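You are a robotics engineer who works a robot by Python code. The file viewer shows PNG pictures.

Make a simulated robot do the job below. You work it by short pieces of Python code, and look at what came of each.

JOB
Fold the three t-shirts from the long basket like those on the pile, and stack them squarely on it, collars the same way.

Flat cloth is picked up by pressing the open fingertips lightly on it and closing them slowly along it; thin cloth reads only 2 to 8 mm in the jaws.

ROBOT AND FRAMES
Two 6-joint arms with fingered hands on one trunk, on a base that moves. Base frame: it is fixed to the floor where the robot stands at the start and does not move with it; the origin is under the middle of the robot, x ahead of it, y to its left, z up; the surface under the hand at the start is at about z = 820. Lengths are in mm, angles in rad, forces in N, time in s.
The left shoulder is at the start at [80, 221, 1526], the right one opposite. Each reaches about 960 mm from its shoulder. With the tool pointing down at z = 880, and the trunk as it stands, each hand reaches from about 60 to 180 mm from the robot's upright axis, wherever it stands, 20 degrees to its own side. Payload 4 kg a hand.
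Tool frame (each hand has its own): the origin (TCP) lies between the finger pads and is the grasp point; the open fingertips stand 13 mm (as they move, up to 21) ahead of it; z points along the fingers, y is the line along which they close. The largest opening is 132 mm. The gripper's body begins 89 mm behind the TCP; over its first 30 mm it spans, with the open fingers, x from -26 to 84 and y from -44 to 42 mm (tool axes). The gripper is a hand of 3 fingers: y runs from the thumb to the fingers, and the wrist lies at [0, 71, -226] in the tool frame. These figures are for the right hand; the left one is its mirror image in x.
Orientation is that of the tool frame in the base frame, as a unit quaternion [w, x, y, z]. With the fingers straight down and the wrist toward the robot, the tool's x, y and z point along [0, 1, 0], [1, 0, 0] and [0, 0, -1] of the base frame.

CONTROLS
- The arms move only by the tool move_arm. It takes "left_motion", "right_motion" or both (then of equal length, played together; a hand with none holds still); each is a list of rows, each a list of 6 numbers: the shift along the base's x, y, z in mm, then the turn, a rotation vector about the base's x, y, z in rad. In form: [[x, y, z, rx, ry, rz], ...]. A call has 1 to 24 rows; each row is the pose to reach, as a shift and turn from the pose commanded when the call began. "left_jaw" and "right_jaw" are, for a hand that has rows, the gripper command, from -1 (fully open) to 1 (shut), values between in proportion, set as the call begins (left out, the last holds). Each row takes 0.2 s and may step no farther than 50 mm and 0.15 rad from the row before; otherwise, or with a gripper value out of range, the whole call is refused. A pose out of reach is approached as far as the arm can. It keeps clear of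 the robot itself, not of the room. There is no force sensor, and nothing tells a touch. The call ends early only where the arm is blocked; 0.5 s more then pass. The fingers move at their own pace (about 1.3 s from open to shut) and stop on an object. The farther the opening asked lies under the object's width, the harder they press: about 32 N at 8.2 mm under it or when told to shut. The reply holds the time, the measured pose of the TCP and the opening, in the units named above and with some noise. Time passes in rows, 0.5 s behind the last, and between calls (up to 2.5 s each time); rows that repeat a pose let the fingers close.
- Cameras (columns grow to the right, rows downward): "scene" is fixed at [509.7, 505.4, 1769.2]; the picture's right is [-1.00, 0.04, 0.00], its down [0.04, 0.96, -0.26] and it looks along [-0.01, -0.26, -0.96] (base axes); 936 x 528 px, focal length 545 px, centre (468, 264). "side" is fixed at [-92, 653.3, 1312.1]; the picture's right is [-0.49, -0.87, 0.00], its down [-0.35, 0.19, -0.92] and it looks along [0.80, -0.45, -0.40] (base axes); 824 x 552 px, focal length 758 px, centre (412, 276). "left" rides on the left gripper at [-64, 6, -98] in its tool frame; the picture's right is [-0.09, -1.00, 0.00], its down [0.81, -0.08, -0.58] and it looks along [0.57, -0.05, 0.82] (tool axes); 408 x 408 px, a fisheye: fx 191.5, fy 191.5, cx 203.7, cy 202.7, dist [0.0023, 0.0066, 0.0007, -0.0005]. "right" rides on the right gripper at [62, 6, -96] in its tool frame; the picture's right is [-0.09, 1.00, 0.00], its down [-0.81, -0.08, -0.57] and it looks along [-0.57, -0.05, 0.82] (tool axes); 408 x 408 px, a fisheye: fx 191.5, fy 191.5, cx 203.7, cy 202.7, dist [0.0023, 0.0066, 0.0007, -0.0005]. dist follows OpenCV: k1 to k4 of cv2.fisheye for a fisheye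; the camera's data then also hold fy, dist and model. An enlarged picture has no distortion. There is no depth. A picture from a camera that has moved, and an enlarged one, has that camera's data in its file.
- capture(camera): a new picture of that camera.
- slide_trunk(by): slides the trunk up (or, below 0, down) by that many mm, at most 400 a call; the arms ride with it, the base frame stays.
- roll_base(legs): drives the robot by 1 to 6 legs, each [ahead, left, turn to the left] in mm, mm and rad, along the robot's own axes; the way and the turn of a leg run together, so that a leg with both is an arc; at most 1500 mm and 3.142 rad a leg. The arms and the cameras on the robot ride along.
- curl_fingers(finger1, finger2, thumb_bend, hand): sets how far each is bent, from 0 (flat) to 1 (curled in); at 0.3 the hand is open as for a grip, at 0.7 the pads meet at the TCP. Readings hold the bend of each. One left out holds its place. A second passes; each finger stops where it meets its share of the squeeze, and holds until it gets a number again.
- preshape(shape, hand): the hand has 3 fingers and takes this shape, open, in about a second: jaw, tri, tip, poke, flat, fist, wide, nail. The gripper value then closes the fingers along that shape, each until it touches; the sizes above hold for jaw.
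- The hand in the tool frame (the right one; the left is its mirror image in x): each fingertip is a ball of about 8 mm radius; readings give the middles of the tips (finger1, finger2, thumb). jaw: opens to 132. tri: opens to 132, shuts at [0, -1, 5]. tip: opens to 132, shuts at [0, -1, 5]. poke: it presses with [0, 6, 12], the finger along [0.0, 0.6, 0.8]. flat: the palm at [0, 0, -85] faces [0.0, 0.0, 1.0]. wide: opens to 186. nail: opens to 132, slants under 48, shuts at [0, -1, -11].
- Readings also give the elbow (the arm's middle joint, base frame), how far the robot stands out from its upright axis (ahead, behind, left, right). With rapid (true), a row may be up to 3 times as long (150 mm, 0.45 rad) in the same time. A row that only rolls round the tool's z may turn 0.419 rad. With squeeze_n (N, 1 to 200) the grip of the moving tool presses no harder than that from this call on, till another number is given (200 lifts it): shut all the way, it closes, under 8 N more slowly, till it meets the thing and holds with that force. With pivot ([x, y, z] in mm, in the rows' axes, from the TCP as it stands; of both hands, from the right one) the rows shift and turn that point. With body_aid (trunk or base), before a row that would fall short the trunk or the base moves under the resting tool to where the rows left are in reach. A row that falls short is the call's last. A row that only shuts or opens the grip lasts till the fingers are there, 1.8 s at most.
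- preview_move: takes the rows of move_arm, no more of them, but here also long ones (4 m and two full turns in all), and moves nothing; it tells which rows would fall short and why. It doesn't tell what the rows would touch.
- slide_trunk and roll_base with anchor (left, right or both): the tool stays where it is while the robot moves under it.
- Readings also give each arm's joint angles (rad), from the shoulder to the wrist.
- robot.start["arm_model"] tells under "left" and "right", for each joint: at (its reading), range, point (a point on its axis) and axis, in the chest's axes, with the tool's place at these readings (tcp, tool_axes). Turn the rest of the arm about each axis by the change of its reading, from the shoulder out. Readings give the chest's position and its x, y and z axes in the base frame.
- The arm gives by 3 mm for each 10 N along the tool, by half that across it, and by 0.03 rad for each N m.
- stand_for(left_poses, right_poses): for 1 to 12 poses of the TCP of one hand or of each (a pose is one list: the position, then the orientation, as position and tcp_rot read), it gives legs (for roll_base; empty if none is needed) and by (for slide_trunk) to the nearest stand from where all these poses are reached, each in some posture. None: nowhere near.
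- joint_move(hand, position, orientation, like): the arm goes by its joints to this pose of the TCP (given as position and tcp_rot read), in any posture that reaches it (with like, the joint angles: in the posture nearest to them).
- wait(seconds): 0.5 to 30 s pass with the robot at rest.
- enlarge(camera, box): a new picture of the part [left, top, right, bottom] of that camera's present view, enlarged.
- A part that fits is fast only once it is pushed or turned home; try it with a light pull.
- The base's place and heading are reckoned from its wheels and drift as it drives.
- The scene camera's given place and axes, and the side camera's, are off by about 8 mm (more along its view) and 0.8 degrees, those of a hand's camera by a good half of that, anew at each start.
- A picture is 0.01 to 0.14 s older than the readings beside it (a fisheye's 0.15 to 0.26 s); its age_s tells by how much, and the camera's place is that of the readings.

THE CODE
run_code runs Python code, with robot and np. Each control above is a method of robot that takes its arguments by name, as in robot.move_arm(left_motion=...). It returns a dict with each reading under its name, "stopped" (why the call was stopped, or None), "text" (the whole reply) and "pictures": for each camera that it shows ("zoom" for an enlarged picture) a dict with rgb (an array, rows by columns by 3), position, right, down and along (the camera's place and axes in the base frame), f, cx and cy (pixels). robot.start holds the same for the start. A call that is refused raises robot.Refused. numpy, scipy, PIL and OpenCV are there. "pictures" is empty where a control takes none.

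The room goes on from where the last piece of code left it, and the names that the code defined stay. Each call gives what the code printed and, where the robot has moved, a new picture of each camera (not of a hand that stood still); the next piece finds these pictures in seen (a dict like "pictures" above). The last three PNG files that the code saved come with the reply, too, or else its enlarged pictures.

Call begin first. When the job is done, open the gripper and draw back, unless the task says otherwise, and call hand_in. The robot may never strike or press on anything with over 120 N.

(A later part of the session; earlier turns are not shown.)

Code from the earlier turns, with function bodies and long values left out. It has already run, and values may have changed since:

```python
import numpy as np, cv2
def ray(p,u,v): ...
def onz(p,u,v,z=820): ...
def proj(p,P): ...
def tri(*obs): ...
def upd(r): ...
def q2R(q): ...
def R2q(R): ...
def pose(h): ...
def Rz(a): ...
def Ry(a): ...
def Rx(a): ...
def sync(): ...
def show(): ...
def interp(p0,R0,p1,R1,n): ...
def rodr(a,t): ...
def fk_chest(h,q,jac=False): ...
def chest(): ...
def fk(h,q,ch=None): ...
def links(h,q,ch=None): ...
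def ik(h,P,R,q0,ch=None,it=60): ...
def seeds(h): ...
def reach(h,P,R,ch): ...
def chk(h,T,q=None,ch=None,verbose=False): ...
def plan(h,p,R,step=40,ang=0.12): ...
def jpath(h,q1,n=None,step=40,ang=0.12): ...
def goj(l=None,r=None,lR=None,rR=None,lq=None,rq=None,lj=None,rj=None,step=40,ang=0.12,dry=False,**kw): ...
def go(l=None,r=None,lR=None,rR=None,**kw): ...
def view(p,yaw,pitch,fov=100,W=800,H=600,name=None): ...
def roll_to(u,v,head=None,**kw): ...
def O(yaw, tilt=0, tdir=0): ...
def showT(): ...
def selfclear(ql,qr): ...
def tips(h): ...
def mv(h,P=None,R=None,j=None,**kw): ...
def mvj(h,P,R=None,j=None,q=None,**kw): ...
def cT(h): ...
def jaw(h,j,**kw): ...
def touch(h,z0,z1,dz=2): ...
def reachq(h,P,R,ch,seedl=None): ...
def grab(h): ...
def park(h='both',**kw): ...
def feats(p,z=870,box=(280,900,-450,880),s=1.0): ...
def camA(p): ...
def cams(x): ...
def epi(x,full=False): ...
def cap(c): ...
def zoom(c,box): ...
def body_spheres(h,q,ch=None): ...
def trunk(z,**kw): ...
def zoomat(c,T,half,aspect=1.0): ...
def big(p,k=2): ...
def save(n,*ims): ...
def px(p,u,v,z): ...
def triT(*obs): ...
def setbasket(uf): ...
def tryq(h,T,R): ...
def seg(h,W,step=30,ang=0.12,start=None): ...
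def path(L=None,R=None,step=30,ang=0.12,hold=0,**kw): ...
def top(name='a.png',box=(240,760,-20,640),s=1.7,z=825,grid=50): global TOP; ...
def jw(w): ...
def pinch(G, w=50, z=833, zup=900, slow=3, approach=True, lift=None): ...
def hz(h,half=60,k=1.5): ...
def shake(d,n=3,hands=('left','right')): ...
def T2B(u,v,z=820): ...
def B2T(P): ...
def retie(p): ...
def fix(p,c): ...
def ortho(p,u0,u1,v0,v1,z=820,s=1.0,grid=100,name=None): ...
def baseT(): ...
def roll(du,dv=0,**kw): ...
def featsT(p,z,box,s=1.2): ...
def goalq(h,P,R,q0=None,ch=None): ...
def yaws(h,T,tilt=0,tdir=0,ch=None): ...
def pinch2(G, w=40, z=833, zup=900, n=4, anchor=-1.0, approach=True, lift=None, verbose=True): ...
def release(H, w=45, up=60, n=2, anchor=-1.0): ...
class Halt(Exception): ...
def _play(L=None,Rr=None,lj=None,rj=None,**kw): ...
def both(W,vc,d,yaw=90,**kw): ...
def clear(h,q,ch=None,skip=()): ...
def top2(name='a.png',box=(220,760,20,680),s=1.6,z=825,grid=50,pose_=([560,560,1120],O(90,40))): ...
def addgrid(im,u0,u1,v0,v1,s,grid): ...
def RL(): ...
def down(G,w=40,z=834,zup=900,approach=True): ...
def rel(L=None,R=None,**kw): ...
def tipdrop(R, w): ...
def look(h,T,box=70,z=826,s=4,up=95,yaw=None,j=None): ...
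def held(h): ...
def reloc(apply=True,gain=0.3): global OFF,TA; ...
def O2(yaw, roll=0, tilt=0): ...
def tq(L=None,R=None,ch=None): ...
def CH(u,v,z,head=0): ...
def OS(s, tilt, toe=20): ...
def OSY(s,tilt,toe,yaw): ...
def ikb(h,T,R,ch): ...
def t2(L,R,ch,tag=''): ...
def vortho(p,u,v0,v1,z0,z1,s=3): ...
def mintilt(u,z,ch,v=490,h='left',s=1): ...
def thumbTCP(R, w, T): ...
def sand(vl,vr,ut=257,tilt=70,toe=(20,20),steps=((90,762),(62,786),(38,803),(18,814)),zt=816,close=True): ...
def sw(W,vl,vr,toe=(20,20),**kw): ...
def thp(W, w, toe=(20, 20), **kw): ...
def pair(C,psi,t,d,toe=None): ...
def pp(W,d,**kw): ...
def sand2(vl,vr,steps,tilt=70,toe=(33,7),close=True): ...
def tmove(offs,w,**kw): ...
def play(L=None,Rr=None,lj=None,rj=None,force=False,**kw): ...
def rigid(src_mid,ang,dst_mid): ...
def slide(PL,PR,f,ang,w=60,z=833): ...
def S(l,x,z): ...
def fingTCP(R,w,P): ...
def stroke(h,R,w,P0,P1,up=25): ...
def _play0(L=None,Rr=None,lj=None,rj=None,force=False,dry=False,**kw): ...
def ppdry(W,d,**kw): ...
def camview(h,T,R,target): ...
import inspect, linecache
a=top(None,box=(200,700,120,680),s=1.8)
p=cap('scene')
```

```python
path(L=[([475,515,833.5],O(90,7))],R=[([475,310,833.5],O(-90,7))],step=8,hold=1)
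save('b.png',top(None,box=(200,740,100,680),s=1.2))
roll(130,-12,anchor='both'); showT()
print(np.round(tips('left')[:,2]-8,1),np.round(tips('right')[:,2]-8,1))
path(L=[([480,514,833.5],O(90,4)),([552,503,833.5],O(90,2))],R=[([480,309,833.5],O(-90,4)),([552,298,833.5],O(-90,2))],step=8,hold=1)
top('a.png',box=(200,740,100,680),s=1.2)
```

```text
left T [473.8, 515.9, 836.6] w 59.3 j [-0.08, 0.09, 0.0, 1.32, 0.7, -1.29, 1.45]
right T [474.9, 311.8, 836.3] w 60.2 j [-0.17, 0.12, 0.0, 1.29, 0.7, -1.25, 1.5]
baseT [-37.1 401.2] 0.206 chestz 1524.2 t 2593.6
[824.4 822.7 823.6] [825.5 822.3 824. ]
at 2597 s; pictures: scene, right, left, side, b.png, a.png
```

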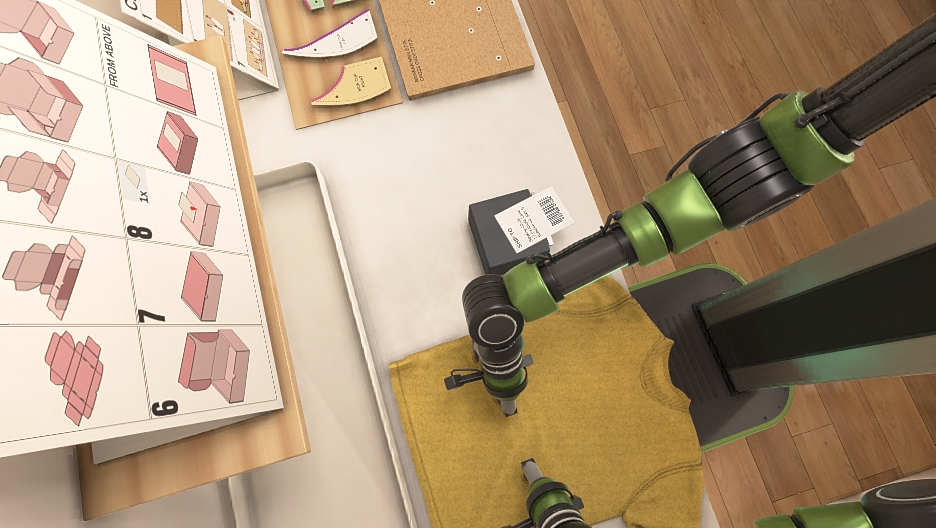

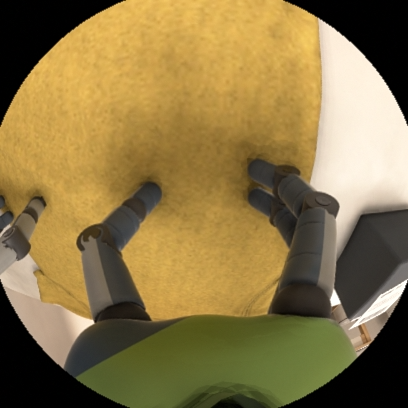

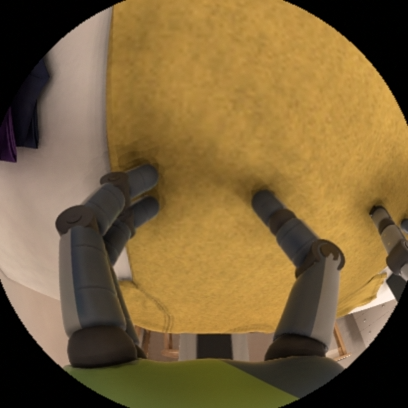

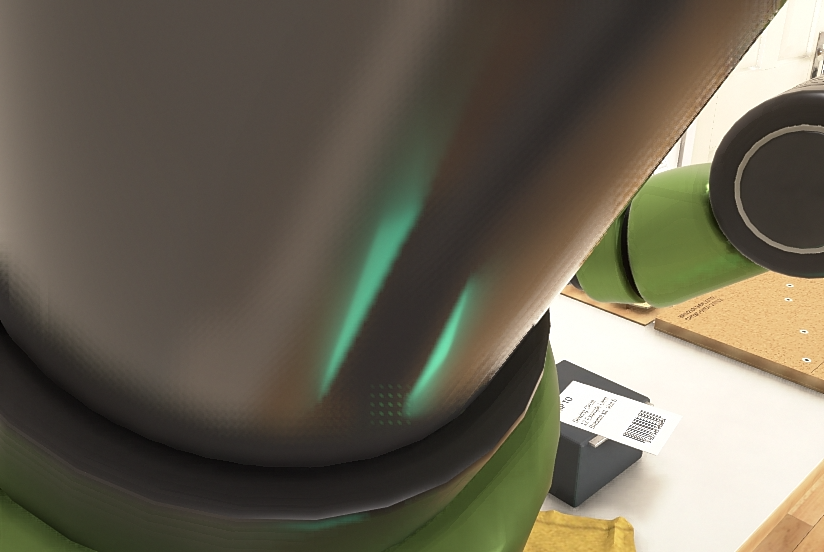

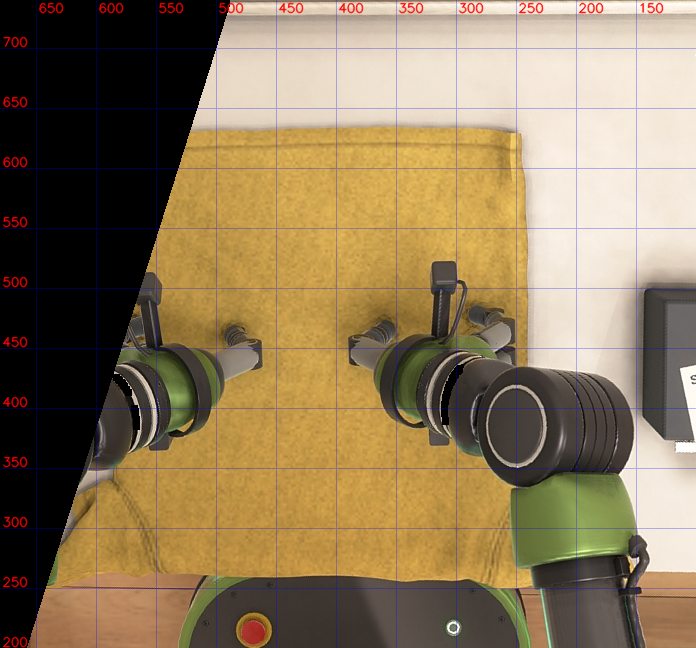

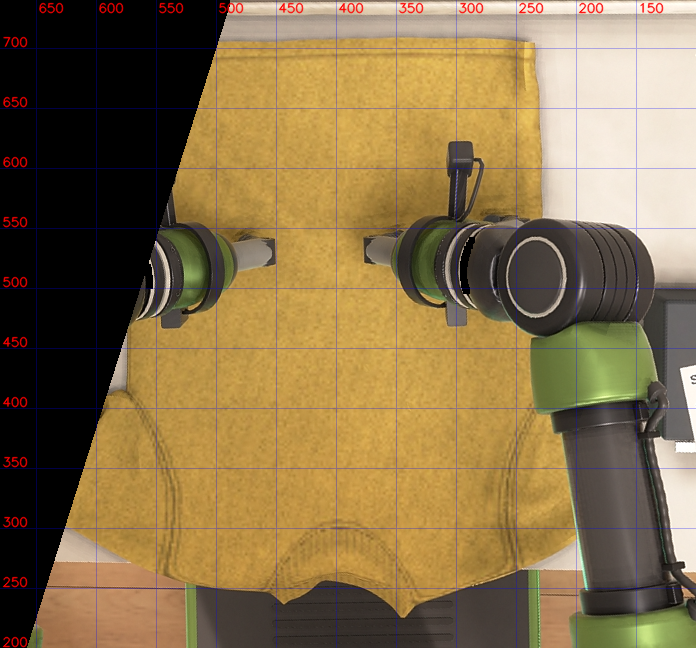

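```python
rel([9,-3,0],[9,-3,0],step=6,hold=1)
rel([0,0,60],[0,0,60],step=20)
path(L=[([520,560,1020],O(90,20))],R=[([500,230,1020],O(-90,20))],step=40,lj=jw(32),rj=jw(32))
roll(60-(-37),2); trunk(1491)
park('right')
top2('a.png',box=(200,760,90,700),pose_=([540,590,1120],O(90,40)))
showT()
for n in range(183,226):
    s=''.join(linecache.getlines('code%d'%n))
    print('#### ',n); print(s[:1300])
```

```text
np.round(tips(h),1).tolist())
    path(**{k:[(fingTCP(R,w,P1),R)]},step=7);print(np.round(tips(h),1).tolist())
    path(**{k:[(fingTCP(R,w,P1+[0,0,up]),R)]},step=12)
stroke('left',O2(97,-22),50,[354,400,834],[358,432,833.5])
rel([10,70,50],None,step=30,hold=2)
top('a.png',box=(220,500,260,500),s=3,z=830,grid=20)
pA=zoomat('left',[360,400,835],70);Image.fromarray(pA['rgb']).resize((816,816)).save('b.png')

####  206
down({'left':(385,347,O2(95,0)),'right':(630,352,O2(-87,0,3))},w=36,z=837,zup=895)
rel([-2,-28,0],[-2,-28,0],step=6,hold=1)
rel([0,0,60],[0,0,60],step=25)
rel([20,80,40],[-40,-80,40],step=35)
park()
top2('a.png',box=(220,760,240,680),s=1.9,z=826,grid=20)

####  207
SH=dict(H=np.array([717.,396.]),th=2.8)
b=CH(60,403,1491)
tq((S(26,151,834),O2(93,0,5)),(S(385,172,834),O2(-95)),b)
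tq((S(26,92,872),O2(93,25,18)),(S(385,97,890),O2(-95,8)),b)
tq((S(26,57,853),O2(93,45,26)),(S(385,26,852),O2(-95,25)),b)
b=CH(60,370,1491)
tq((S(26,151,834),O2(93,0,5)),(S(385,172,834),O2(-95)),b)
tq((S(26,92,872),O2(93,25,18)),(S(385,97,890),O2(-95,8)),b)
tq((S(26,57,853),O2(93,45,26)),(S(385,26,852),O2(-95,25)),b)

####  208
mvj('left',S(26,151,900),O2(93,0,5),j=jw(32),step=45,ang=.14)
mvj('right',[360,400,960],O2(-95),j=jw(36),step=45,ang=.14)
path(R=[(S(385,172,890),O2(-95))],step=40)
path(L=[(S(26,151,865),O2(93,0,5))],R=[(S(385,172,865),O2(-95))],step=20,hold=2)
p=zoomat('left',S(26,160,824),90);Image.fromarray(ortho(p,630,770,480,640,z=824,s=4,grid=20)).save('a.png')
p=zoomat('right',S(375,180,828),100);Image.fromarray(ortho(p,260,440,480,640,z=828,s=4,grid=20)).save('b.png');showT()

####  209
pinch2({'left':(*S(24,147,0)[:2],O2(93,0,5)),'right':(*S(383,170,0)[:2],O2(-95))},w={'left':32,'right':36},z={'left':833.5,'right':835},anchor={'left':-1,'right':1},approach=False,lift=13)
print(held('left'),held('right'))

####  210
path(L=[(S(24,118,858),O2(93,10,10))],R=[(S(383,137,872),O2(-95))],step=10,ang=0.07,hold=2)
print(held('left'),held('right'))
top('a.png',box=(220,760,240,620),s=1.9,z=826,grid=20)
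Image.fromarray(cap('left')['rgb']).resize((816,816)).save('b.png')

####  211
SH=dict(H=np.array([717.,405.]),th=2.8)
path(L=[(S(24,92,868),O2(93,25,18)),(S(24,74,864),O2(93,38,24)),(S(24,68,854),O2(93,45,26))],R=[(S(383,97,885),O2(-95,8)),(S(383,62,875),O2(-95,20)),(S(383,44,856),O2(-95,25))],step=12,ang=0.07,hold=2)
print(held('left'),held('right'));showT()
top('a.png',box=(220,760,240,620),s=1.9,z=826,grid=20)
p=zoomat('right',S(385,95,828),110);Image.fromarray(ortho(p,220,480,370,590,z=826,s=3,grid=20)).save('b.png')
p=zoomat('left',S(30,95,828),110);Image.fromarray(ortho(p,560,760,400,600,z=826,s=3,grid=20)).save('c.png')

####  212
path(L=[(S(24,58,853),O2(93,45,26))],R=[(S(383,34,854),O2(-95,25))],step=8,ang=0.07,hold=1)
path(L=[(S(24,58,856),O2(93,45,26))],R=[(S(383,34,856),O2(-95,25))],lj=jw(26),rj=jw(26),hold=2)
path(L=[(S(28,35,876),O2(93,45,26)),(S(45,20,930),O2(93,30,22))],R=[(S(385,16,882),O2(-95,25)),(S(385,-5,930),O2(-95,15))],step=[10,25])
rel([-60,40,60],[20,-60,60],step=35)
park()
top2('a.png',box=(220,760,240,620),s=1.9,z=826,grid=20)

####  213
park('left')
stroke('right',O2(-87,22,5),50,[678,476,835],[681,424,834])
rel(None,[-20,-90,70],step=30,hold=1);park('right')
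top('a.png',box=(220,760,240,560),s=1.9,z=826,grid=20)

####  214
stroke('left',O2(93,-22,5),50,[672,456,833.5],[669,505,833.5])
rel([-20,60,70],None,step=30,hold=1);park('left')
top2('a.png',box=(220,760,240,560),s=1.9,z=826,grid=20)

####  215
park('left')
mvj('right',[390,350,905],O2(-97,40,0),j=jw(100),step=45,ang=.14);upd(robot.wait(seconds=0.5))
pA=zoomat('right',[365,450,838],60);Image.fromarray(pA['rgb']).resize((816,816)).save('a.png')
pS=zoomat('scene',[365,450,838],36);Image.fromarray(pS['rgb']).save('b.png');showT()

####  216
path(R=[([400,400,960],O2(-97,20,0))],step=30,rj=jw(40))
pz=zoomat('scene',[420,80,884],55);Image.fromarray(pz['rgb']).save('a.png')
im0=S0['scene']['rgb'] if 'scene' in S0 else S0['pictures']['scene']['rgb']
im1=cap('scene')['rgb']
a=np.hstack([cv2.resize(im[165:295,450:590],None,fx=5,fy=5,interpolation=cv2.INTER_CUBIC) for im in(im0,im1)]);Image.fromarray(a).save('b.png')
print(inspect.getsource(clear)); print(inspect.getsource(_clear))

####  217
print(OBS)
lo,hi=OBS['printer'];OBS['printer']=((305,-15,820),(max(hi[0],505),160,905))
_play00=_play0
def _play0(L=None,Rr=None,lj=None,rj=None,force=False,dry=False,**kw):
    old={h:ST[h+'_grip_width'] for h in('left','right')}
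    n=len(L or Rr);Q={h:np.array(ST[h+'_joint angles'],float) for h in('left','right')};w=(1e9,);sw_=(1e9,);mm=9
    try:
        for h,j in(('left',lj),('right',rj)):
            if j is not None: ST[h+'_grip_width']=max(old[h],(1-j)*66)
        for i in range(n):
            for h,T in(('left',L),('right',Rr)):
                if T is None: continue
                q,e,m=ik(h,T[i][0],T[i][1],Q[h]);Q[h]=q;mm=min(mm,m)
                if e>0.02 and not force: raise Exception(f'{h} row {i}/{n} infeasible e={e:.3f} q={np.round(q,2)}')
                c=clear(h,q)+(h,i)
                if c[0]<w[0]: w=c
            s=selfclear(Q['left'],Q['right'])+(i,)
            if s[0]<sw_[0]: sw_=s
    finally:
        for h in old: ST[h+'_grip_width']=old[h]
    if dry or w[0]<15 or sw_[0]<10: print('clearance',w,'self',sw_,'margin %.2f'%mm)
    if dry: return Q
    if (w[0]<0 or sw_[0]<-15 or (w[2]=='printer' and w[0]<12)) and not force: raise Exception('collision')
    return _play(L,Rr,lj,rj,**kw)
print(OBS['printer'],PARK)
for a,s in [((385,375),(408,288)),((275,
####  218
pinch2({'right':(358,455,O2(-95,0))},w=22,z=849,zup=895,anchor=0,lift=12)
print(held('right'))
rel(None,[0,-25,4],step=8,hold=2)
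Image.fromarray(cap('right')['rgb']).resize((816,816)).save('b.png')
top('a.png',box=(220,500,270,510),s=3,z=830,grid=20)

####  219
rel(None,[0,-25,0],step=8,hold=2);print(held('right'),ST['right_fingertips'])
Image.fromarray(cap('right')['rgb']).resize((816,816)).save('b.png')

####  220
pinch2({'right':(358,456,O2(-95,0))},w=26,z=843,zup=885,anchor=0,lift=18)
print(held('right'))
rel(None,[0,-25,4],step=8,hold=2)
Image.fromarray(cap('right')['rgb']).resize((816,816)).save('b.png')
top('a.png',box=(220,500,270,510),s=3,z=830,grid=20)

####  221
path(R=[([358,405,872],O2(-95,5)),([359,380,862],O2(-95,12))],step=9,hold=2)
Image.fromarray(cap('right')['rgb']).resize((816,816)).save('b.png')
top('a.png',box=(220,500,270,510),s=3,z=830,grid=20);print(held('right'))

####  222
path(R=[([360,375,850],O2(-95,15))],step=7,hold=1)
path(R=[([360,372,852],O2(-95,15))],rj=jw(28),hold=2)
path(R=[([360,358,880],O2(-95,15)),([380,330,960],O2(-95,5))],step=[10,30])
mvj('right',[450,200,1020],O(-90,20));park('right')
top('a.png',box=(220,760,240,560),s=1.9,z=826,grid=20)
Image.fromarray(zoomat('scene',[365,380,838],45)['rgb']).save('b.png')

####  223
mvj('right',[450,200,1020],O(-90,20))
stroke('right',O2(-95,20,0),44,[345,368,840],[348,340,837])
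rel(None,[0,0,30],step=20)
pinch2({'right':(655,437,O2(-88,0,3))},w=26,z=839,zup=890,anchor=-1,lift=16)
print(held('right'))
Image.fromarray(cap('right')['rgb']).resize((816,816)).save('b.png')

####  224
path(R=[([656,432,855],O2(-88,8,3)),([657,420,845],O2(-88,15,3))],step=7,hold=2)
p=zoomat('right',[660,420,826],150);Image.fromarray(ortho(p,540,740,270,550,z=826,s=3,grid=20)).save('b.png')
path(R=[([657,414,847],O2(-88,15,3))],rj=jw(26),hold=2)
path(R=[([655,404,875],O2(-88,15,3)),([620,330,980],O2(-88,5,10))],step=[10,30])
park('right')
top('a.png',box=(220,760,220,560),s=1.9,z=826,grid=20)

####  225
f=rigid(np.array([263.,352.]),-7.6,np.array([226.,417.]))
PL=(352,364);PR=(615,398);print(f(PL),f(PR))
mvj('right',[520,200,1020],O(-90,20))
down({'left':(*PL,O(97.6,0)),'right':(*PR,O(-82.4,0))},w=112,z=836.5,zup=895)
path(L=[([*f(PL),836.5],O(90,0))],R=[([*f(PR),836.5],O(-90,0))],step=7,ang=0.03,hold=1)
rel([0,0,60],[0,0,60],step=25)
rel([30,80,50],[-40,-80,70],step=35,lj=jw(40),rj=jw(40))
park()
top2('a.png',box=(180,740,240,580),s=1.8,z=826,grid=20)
at 2609 s; pictures: scene, right, left, side, a.png
```

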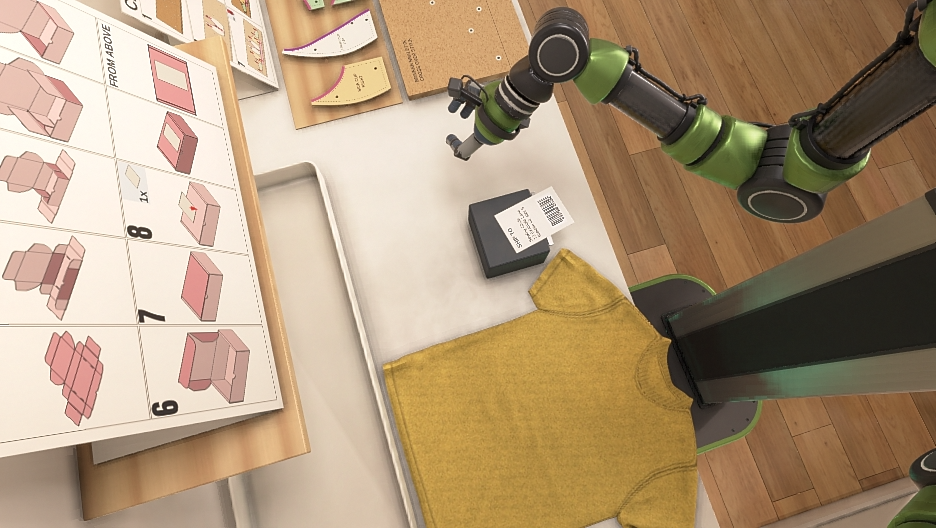

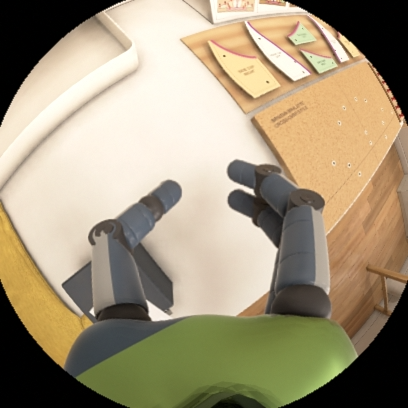

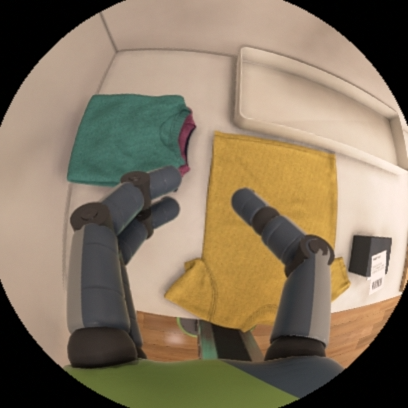

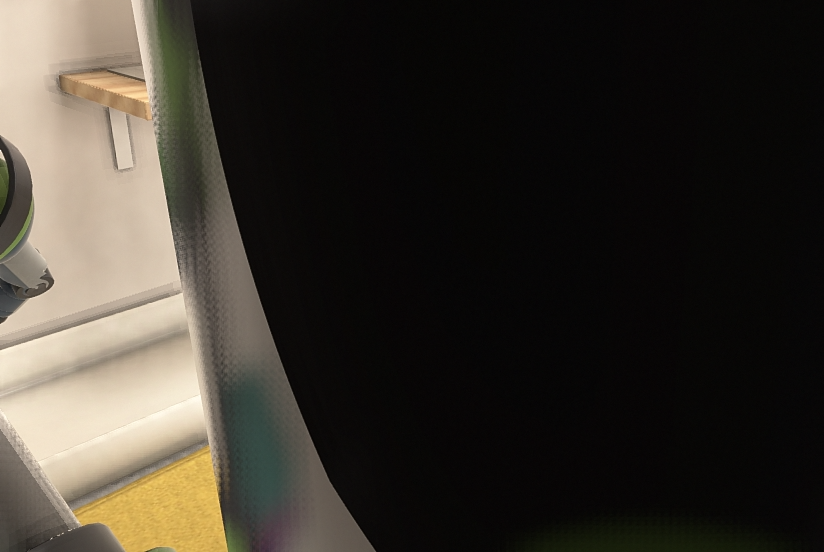

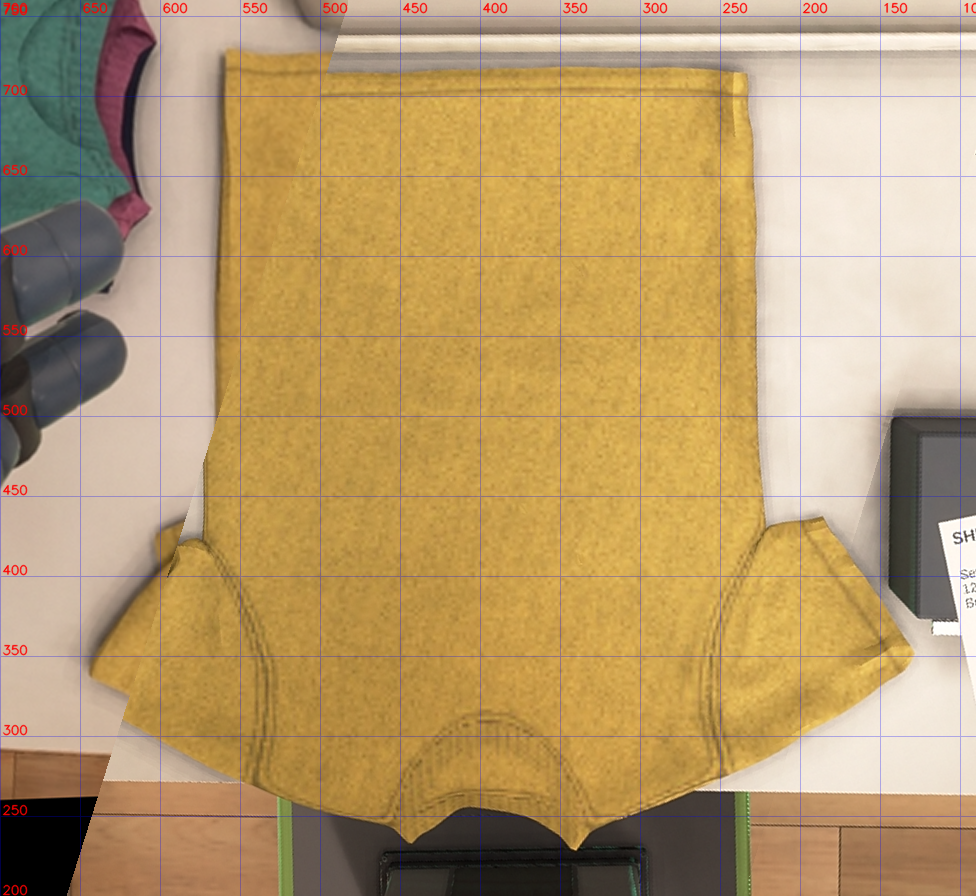

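```python
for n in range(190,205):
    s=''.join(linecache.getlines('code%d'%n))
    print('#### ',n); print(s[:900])
mvj('left',[400,690,950],O2(90,-25,15),j=jw(100)); upd(robot.wait(seconds=0.6))
p=zoomat('left',[370,610,826],80)
save('a.png',big(p,2),ortho(p,280,460,520,690,z=826,s=4.5,grid=20))
```

```text
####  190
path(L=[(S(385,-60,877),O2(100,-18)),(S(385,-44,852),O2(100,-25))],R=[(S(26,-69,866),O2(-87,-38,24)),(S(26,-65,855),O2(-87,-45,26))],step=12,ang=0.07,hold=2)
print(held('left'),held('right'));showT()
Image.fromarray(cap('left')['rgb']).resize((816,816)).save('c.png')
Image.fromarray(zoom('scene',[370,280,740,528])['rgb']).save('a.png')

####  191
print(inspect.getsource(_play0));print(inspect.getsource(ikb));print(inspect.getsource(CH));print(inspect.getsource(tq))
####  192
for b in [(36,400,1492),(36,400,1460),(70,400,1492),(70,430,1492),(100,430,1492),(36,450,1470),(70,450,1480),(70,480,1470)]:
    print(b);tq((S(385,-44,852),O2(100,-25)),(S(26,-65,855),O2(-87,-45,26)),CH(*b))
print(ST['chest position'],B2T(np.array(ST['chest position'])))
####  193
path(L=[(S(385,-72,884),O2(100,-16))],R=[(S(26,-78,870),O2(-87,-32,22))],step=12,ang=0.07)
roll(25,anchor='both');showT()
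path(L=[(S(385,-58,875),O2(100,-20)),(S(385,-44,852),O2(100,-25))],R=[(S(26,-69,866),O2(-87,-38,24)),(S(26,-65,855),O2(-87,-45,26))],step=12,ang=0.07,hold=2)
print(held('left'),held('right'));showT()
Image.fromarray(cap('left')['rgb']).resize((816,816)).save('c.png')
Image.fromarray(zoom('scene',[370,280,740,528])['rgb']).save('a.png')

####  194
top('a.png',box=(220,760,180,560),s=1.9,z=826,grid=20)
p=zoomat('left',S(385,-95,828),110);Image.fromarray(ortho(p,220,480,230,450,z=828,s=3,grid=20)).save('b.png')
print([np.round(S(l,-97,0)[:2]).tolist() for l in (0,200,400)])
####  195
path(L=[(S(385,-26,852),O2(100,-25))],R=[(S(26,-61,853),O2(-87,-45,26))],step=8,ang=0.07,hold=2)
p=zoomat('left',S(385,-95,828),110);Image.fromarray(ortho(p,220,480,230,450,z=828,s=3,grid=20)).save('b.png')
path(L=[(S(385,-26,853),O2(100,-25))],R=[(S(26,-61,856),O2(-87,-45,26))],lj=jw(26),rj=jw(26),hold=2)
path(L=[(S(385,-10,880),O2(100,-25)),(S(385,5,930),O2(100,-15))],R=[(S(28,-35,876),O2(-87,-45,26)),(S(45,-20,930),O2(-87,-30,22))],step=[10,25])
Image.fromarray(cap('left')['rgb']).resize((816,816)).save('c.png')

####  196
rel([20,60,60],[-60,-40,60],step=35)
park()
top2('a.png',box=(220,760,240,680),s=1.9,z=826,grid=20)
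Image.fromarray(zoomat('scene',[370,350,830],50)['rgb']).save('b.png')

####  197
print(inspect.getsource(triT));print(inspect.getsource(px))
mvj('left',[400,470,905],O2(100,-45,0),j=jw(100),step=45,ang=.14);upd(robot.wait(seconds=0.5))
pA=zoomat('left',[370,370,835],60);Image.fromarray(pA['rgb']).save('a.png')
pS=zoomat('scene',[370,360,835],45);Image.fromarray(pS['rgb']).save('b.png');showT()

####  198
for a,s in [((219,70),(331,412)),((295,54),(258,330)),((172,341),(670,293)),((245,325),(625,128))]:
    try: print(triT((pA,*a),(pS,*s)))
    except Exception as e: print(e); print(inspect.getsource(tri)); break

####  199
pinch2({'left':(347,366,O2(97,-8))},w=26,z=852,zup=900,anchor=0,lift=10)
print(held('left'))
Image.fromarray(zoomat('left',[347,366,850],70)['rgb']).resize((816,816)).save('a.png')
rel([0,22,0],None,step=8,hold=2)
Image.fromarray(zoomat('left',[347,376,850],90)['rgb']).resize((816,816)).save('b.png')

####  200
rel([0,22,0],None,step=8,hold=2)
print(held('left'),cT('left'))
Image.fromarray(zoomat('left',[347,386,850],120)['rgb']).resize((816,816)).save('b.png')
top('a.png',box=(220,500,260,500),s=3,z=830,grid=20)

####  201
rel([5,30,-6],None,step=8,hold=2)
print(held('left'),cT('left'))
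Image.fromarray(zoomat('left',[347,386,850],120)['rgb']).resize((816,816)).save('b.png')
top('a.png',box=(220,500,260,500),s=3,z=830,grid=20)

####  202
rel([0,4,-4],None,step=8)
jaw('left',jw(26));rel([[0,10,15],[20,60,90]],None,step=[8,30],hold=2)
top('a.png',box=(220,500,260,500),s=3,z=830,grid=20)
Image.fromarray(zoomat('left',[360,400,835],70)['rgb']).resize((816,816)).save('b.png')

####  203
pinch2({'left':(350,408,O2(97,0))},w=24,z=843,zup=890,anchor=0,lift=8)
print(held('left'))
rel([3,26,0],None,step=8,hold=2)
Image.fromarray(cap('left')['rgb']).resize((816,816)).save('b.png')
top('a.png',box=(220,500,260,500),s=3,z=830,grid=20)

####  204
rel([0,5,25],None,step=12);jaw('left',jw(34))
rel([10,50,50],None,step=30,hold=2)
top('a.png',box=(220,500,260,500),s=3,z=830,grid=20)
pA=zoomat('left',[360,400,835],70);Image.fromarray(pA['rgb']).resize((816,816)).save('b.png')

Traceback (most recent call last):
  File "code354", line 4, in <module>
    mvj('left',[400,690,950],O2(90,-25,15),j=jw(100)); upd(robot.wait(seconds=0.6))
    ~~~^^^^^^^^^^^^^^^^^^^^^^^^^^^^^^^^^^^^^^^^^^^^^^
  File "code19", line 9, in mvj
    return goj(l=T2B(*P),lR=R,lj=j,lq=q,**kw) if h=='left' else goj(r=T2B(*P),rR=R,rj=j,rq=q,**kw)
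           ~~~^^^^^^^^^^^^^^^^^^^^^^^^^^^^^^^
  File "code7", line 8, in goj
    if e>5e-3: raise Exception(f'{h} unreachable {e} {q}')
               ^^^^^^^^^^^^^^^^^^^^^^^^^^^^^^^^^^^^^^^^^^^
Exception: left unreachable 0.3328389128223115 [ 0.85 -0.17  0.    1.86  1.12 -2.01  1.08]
at 2609 s; pictures: none, as the robot has not moved
```

```python
mvj('left',[400,625,930],O2(90,0,22),j=jw(100)); upd(robot.wait(seconds=0.6))
p=zoomat('left',[370,610,826],100)
save('a.png',big(p,2),ortho(p,280,460,520,690,z=826,s=4.5,grid=20))
```

```text
Traceback (most recent call last):
  File "code19", line 9, in mvj
    return goj(l=T2B(*P),lR=R,lj=j,lq=q,**kw) if h=='left' else goj(r=T2B(*P),rR=R,rj=j,rq=q,**kw)
           ~~~^^^^^^^^^^^^^^^^^^^^^^^^^^^^^^^
  File "code7", line 15, in goj
    return play(T.get('left'),T.get('right'),lj,rj,**kw)
  File "code137", line 13, in play
    return _play0(L,Rr,lj,rj,force=force,**kw)
  File "code217", line 24, in _play0
    return _play(L,Rr,lj,rj,**kw)
Halt: preview (chunk 0): left hand would fall short: row 5, 6, 7 (row 5: the arm would meet the robot's body; short by 30.0 mm and 0.035 rad; no clear posture reaches the last pose from here; it does with the base 71.0 mm ahead and 71.0 to the left; it does with the tool turned by [-0.209, 0.14, -0.07] rad about the base axes; with body_aid the robot lo
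at 2609 s; pictures: scene, side
```

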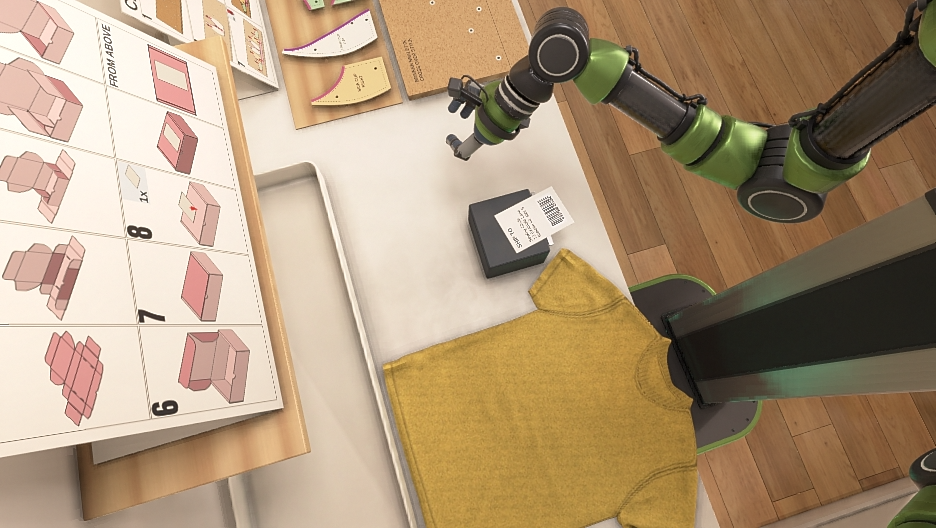

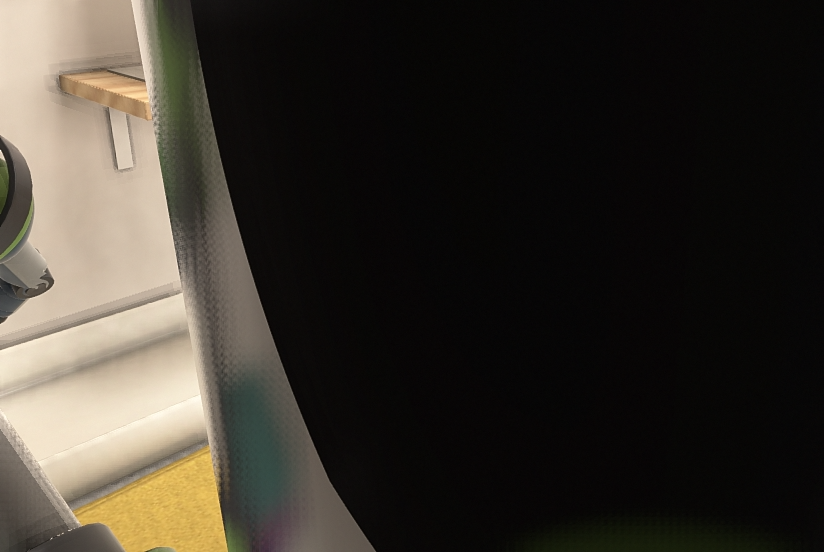

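```python
mvj('left',[440,610,930],O2(90,0,8),j=jw(100)); upd(robot.wait(seconds=0.6))
p=zoomat('left',[370,610,826],70)
save('a.png',big(p,2),ortho(p,280,460,520,690,z=826,s=4.5,grid=20))
```

```text
at 2611 s; pictures: scene, left, side, a.png
```

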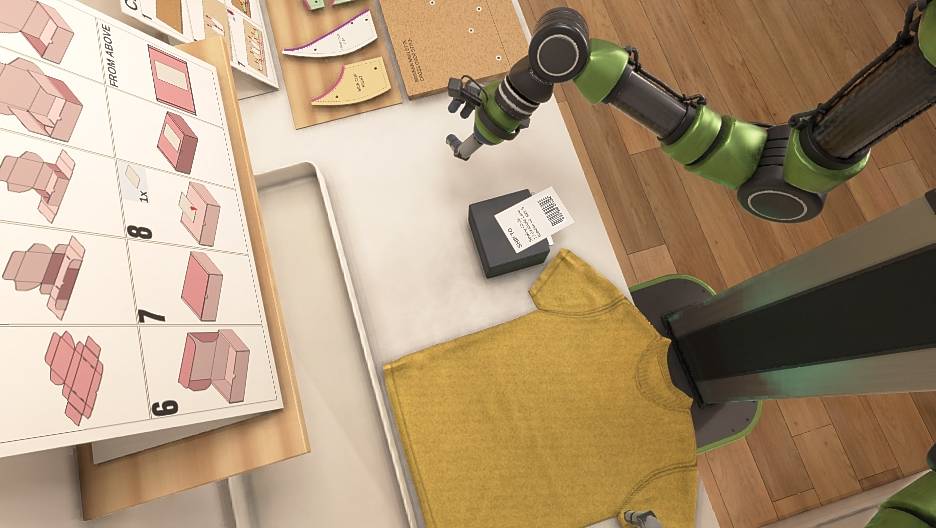

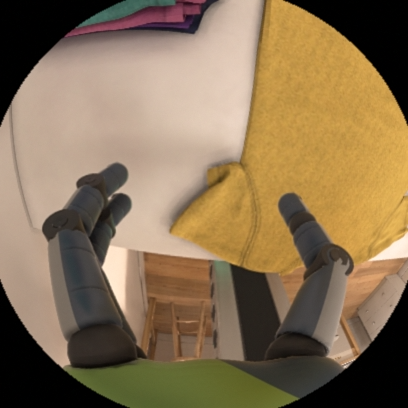

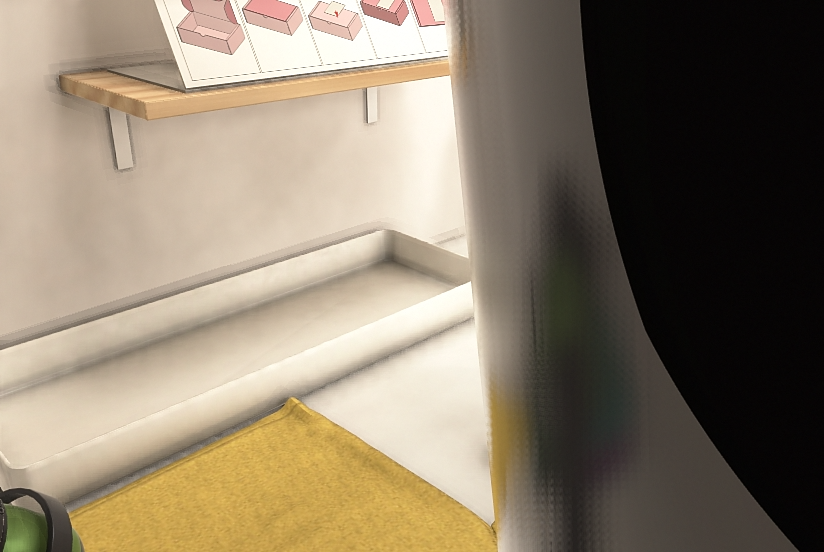

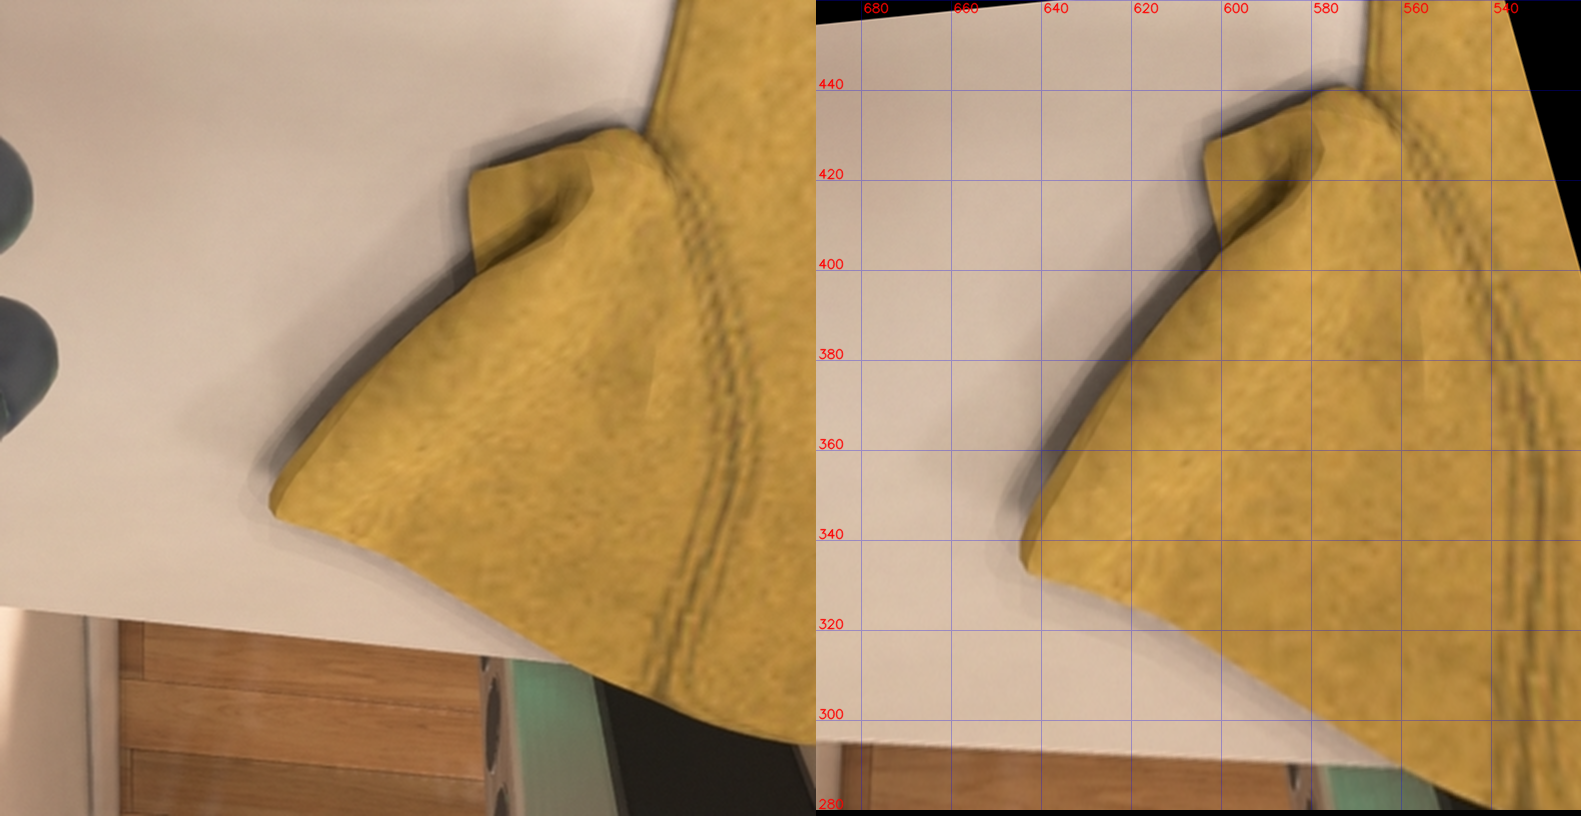

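```python
SH=dict(H=np.array([716.,397.]),th=0.5)
print(S(0,0,0),S(475,0,0))
for b in (CH(60,403,1491),CH(40,440,1491),CH(20,420,1491)):
    print('--')
    tq((S(26,151,834),O2(91,0,5)),(S(372,215,834),O2(-110)),b)
    tq((S(26,92,872),O2(91,25,18)),(S(372,97,935),O2(-100,8)),b)
    tq((S(26,57,853),O2(91,45,26)),(S(372,-15,852),O2(-85,25)),b)
```

```text
[np.float64(716.0), np.float64(397.0), 0] [np.float64(241.0180865445186), np.float64(392.85489563827235), 0]
--
  left [np.float64(688.683283140077), np.float64(547.7673604597321), 834] e0.000 m0.71 [-0.01, 0.49, 0.0, 0.83, 0.73, -1.3, 1.37] (25, 'fing', 'bk_l')  right [np.float64(342.13795948797787), np.float64(608.7455422534017), 834] e0.000 m0.02 [-1.1, 0.07, 0.0, 1.43, 0.11, -0.81, 2.98] (50, 'fing', 'table') self (-2, 'elbow', 'wrist')
  left [np.float64(689.1981487344812), np.float64(488.7696069989461), 872] e0.001 m0.89 [-0.33, 0.36, 0.0, 1.14, 0.16, -1.12, 1.83] (20, 'tip', 'bk_f')  right [np.float64(343.167690676786), np.float64(490.7500353318295), 935] e0.000 m0.50 [-0.82, -0.25, 0.0, 2.02, 0.49, -1.08, 2.5] (150, 'fing', 'table') self (-11, 'fore', 'palm')
  left [np.float64(689.5035774769242), np.float64(453.77093969170005), 853] e0.001 m0.63 [-0.54, 0.55, 0.0, 0.67, -0.4, -0.9, 2.35] (10, 'tip', 'bk_f')  right [np.float64(344.1450626526039), np.float64(378.75429994864237), 852] e0.000 m0.62 [-0.18, -0.4, 0.0, 1.77, 1.16, -1.38, 1.4] (62, 'fing', 'table') self (104, 'fore', 'cam')
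--
  left [np.float64(688.683283140077), np.float64(547.7673604597321), 834] e0.000 m0.62 [-0.07, 0.59, 0.0, 0.65, 0.75, -1.2, 1.37] (25, 'fing', 'bk_l')  right [np.float64(342.13795948797787), np.float64(608.7455422534017), 834] e0.000 m0.14 [-1.01, 0.01, 0.0, 1.5, 0.18, -0.84, 2.86] (50, 'fing', 'table') self (30, 'elbow', 'wrist')
  left [np.float64(689.1981487344812), np.float64(488.7696069989461), 872] e0.000 m0.93 [-0.38, 0.47, 0.0, 0.97, 0.15, -1.05, 1.88] (20, 'tip', 'bk_f')  right [np.float64(343.167690676786), np.float64(490.7500353318295), 935] e0.000 m0.52 [-0.68, -0.28, 0.0, 2.04, 0.58, -1.15, 2.36] (150, 'fing', 'table') self (7, 'fore', 'palm')
  left [np.float64(689.5035774769242), np.float64(453.77093969170005), 853] e0.050 m0.12 [-0.58, 0.83, 0.0, 0.15, -0.49, -0.69, 2.51] (17, 'tip', 'bk_f')  right [np.float64(344.1450626526039), np.float64(378.75429994864237), 852] e0.000 m0.46 [-0.01, -0.36, 0.0, 1.74, 1.13, -1.54, 1.34] (62, 'fing', 'table') self (116, 'wrist', 'cam')
--
  left [np.float64(688.683283140077), np.float64(547.7673604597321), 834] e0.000 m0.34 [-0.04, 0.74, 0.0, 0.38, 0.78, -1.13, 1.24] (25, 'fing', 'bk_l')  right [np.float64(342.13795948797787), np.float64(608.7455422534017), 834] e0.000 m0.17 [-1.0, 0.09, 0.0, 1.41, 0.2, -0.83, 2.84] (50, 'fing', 'table') self (62, 'elbow', 'wrist')
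  left [np.float64(689.1981487344812), np.float64(488.7696069989461), 872] e0.000 m0.86 [-0.34, 0.52, 0.0, 0.89, 0.17, -1.03, 1.82] (20, 'tip', 'bk_f')  right [np.float64(343.167690676786), np.float64(490.7500353318295), 935] e0.000 m0.59 [-0.69, -0.2, 0.0, 1.98, 0.58, -1.16, 2.38] (150, 'fing', 'table') self (3, 'fore', 'palm')
  left [np.float64(689.5035774769242), np.float64(453.77093969170005), 853] e0.065 m0.01 [-0.53, 0.89, 0.0, 0.05, -0.49, -0.63, 2.48] (23, 'tip', 'bk_f')  right [np.float64(344.1450626526039), np.float64(378.75429994864237), 852] e0.000 m0.53 [-0.08, -0.3, 0.0, 1.7, 1.14, -1.48, 1.39] (62, 'fing', 'table') self (114, 'wrist', 'cam')
at 2611 s; pictures: none, as the robot has not moved
```

```python
def S(l,x,z):
    t=np.radians(SH['th']);p=SH['H']+l*np.array([-np.cos(t),-np.sin(t)])+x*np.array([-np.sin(t),np.cos(t)]);return [round(float(p[0]),1),round(float(p[1]),1),z]
for b in (CH(60,403,1491),CH(60,450,1491),CH(30,450,1470)):
    print('--')
    tq((S(372,215,834),O2(70)),(S(26,151,834),O2(-89,0,5)),b)
    tq((S(372,160,910),O2(80,5)),(S(26,120,860),O2(-89,12,10)),b)
    tq((S(372,97,935),O2(90,10)),(S(26,92,872),O2(-89,25,18)),b)
    tq((S(372,20,900),O2(100,15)),(S(26,70,864),O2(-89,38,24)),b)
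    tq((S(372,-15,852),O2(100,20)),(S(26,57,853),O2(-89,45,26)),b)
```

```text
--
  left [342.1, 608.7, 834] e0.000 m0.15 [0.22, -0.37, 0.0, 1.85, 0.6, -1.85, 1.06] (50, 'fing', 'table')  right [688.7, 547.8, 834] e0.117 m0.40 [-0.51, 0.74, 0.0, 0.43, 0.7, -0.88, 1.68] (47, 'fing', 'bk_f') self (172, 'cam', 'box')
  left [342.6, 553.7, 910] e0.000 m0.27 [-0.09, -0.44, 0.0, 2.13, 0.62, -1.74, 1.58] (126, 'fing', 'table')  right [689.0, 516.8, 860] e0.000 m0.55 [-0.4, 0.64, 0.0, 0.59, 1.0, -0.96, 1.37] (28, 'tip', 'bk_f') self (166, 'flange', 'fore')
  left [343.2, 490.8, 935] e0.000 m0.38 [-0.45, -0.4, 0.0, 2.19, 0.47, -1.55, 2.07] (150, 'fing', 'table')  right [689.2, 488.8, 872] e0.001 m0.75 [-0.29, 0.48, 0.0, 0.78, 1.25, -1.07, 1.09] (25, 'tip', 'bk_f') self (118, 'palm', 'fore')
  left [343.8, 413.8, 900] e0.000 m0.48 [-0.8, -0.27, 0.0, 2.0, 0.22, -1.34, 2.52] (114, 'fing', 'table')  right [689.4, 466.8, 864] e0.001 m0.40 [-0.18, 0.58, 0.0, 0.44, 1.53, -1.25, 0.61] (22, 'tip', 'bk_f') self (64, 'wrist', 'elbow')
  left [344.1, 378.8, 852] e0.000 m0.38 [-0.92, -0.16, 0.0, 1.76, 0.12, -1.26, 2.62] (64, 'fing', 'table')  right [689.5, 453.8, 853] e0.082 m0.00 [-0.13, 0.74, 0.0, 0.03, 1.62, -1.39, 0.31] (36, 'tip', 'bk_f') self (74, 'wrist', 'fore')
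--
  left [342.1, 608.7, 834] e0.000 m0.27 [0.02, -0.39, 0.0, 1.86, 0.65, -1.73, 1.22] (50, 'fing', 'table')  right [688.7, 547.8, 834] e0.049 m0.36 [-0.44, 0.75, 0.0, 0.39, 0.76, -0.91, 1.55] (34, 'fing', 'bk_f') self (178, 'cam', 'box')
  left [342.6, 553.7, 910] e0.000 m0.38 [-0.29, -0.41, 0.0, 2.11, 0.61, -1.63, 1.75] (126, 'fing', 'table')  right [689.0, 516.8, 860] e0.000 m0.71 [-0.32, 0.55, 0.0, 0.75, 0.97, -1.06, 1.39] (28, 'tip', 'bk_f') self (145, 'palm', 'fore')
  left [343.2, 490.8, 935] e0.000 m0.42 [-0.62, -0.33, 0.0, 2.14, 0.42, -1.5, 2.23] (112, 'elbow', 'lwall')  right [689.2, 488.8, 872] e0.000 m0.83 [-0.2, 0.43, 0.0, 0.86, 1.23, -1.16, 1.09] (25, 'tip', 'bk_f') self (97, 'palm', 'fore')
  left [343.8, 413.8, 900] e0.000 m0.38 [-0.9, -0.18, 0.0, 1.92, 0.18, -1.33, 2.62] (114, 'fing', 'table')  right [689.4, 466.8, 864] e0.000 m0.49 [-0.09, 0.53, 0.0, 0.53, 1.48, -1.33, 0.65] (22, 'tip', 'bk_f') self (37, 'wrist', 'elbow')
  left [344.1, 378.8, 852] e0.000 m0.29 [-1.0, -0.05, 0.0, 1.66, 0.1, -1.25, 2.71] (64, 'fing', 'table')  right [689.5, 453.8, 853] e0.076 m0.00 [-0.03, 0.74, 0.0, 0.03, 1.56, -1.46, 0.31] (35, 'tip', 'bk_f') self (62, 'wrist', 'fore')
--
  left [342.1, 608.7, 834] e0.000 m0.21 [0.02, -0.32, 0.0, 1.87, 0.66, -1.79, 1.27] (50, 'fing', 'table')  right [688.7, 547.8, 834] e0.088 m0.40 [-0.42, 0.77, 0.0, 0.43, 0.71, -0.96, 1.61] (44, 'fing', 'bk_l') self (172, 'cam', 'box')
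  left [342.6, 553.7, 910] e0.000 m0.29 [-0.26, -0.33, 0.0, 2.11, 0.62, -1.71, 1.78] (126, 'fing', 'table')  right [689.0, 516.8, 860] e0.000 m0.59 [-0.31, 0.65, 0.0, 0.63, 0.97, -1.06, 1.36] (28, 'tip', 'bk_f') self (143, 'flange', 'fore')
  left [343.2, 490.8, 935] e0.000 m0.42 [-0.56, -0.25, 0.0, 2.14, 0.44, -1.59, 2.21] (132, 'elbow', 'lwall')  right [689.2, 488.8, 872] e0.000 m0.74 [-0.19, 0.52, 0.0, 0.78, 1.22, -1.18, 1.09] (25, 'tip', 'bk_f') self (94, 'palm', 'fore')
  left [343.8, 413.8, 900] e0.000 m0.43 [-0.83, -0.12, 0.0, 1.92, 0.2, -1.41, 2.57] (114, 'fing', 'table')  right [689.4, 466.8, 864] e0.000 m0.32 [-0.08, 0.66, 0.0, 0.35, 1.48, -1.33, 0.61] (22, 'tip', 'bk_f') self (39, 'wrist', 'elbow')
  left [344.1, 378.8, 852] e0.001 m0.36 [-0.93, -0.01, 0.0, 1.67, 0.12, -1.32, 2.65] (64, 'fing', 'table')  right [689.5, 453.8, 853] e0.095 m0.00 [-0.03, 0.78, 0.0, 0.03, 1.55, -1.46, 0.36] (40, 'tip', 'bk_f') self (53, 'wrist', 'fore')
at 2611 s; pictures: none, as the robot has not moved
```

```python
b=CH(72,440,1455)
tq((S(364,222,834),O2(62)),(S(26,151,834),O2(-89,0,5)),b)
tq((S(372,97,935),O2(90,10)),(S(26,92,872),O2(-89,25,18)),b)
tq((S(372,-15,852),O2(112,20)),(S(26,57,853),O2(-89,42,22)),b)
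mvj('left',[470,620,1000],O2(80,0,8),j=jw(34))
mvj('right',[520,200,1020],O(-90,20),j=jw(32))
roll(12,37); trunk(1455); showT()
mvj('right',S(26,149,900),O2(-89,0,5),step=45,ang=.14)
mvj('left',[352,617,885],O2(62))
path(L=[([352,617,865],O2(62))],R=[(S(26,149,865),O2(-89,0,5))],step=20,hold=2)
p=zoomat('right',S(26,160,824),90);a=ortho(p,630,770,480,640,z=824,s=4,grid=20)
p=zoomat('left',[360,620,828],100);b=ortho(p,280,440,540,700,z=828,s=4,grid=20);save('a.png',a,b);showT()
```

```text
left [350.1, 615.8, 834] e0.000 m0.07 [0.08, -0.39, 0.0, 1.97, 0.62, -1.93, 1.12] (50, 'fing', 'table')  right [688.7, 547.8, 834] e0.001 m0.59 [-0.46, 0.67, 0.0, 0.62, 0.71, -1.02, 1.69] (25, 'fing', 'bk_l') self (179, 'cam', 'box')
  left [343.2, 490.8, 935] e0.000 m0.30 [-0.62, -0.36, 0.0, 2.27, 0.42, -1.59, 2.26] (117, 'elbow', 'lwall')  right [689.2, 488.8, 872] e0.000 m0.81 [-0.22, 0.36, 0.0, 1.09, 1.17, -1.2, 1.25] (25, 'tip', 'bk_f') self (98, 'palm', 'fore')
  left [344.1, 378.8, 852] e0.000 m0.04 [-1.05, -0.11, 0.0, 1.81, -0.06, -1.32, 2.96] (64, 'fing', 'table')  right [689.5, 453.8, 853] e0.000 m0.59 [-0.06, 0.46, 0.0, 0.7, 1.49, -1.42, 0.77] (22, 'knuckle', 'bk_f') self (-3, 'wrist', 'elbow')
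Traceback (most recent call last):
  File "code359", line 5, in <module>
    mvj('left',[470,620,1000],O2(80,0,8),j=jw(34))
    ~~~^^^^^^^^^^^^^^^^^^^^^^^^^^^^^^^^^^^^^^^^^^^
  File "code19", line 9, in mvj
    return goj(l=T2B(*P),lR=R,lj=j,lq=q,**kw) if h=='left' else goj(r=T2B(*P),rR=R,rj=j,rq=q,**kw)
           ~~~^^^^^^^^^^^^^^^^^^^^^^^^^^^^^^^
  File "code7", line 8, in goj
    if e>5e-3: raise Exception(f'{h} unreachable {e} {q}')
               ^^^^^^^^^^^^^^^^^^^^^^^^^^^^^^^^^^^^^^^^^^^
Exception: left unreachable 0.045739255877251715 [ 0.23 -0.12  0.    2.12  0.77 -2.01  1.48]
at 2611 s; pictures: none, as the robot has not moved
```

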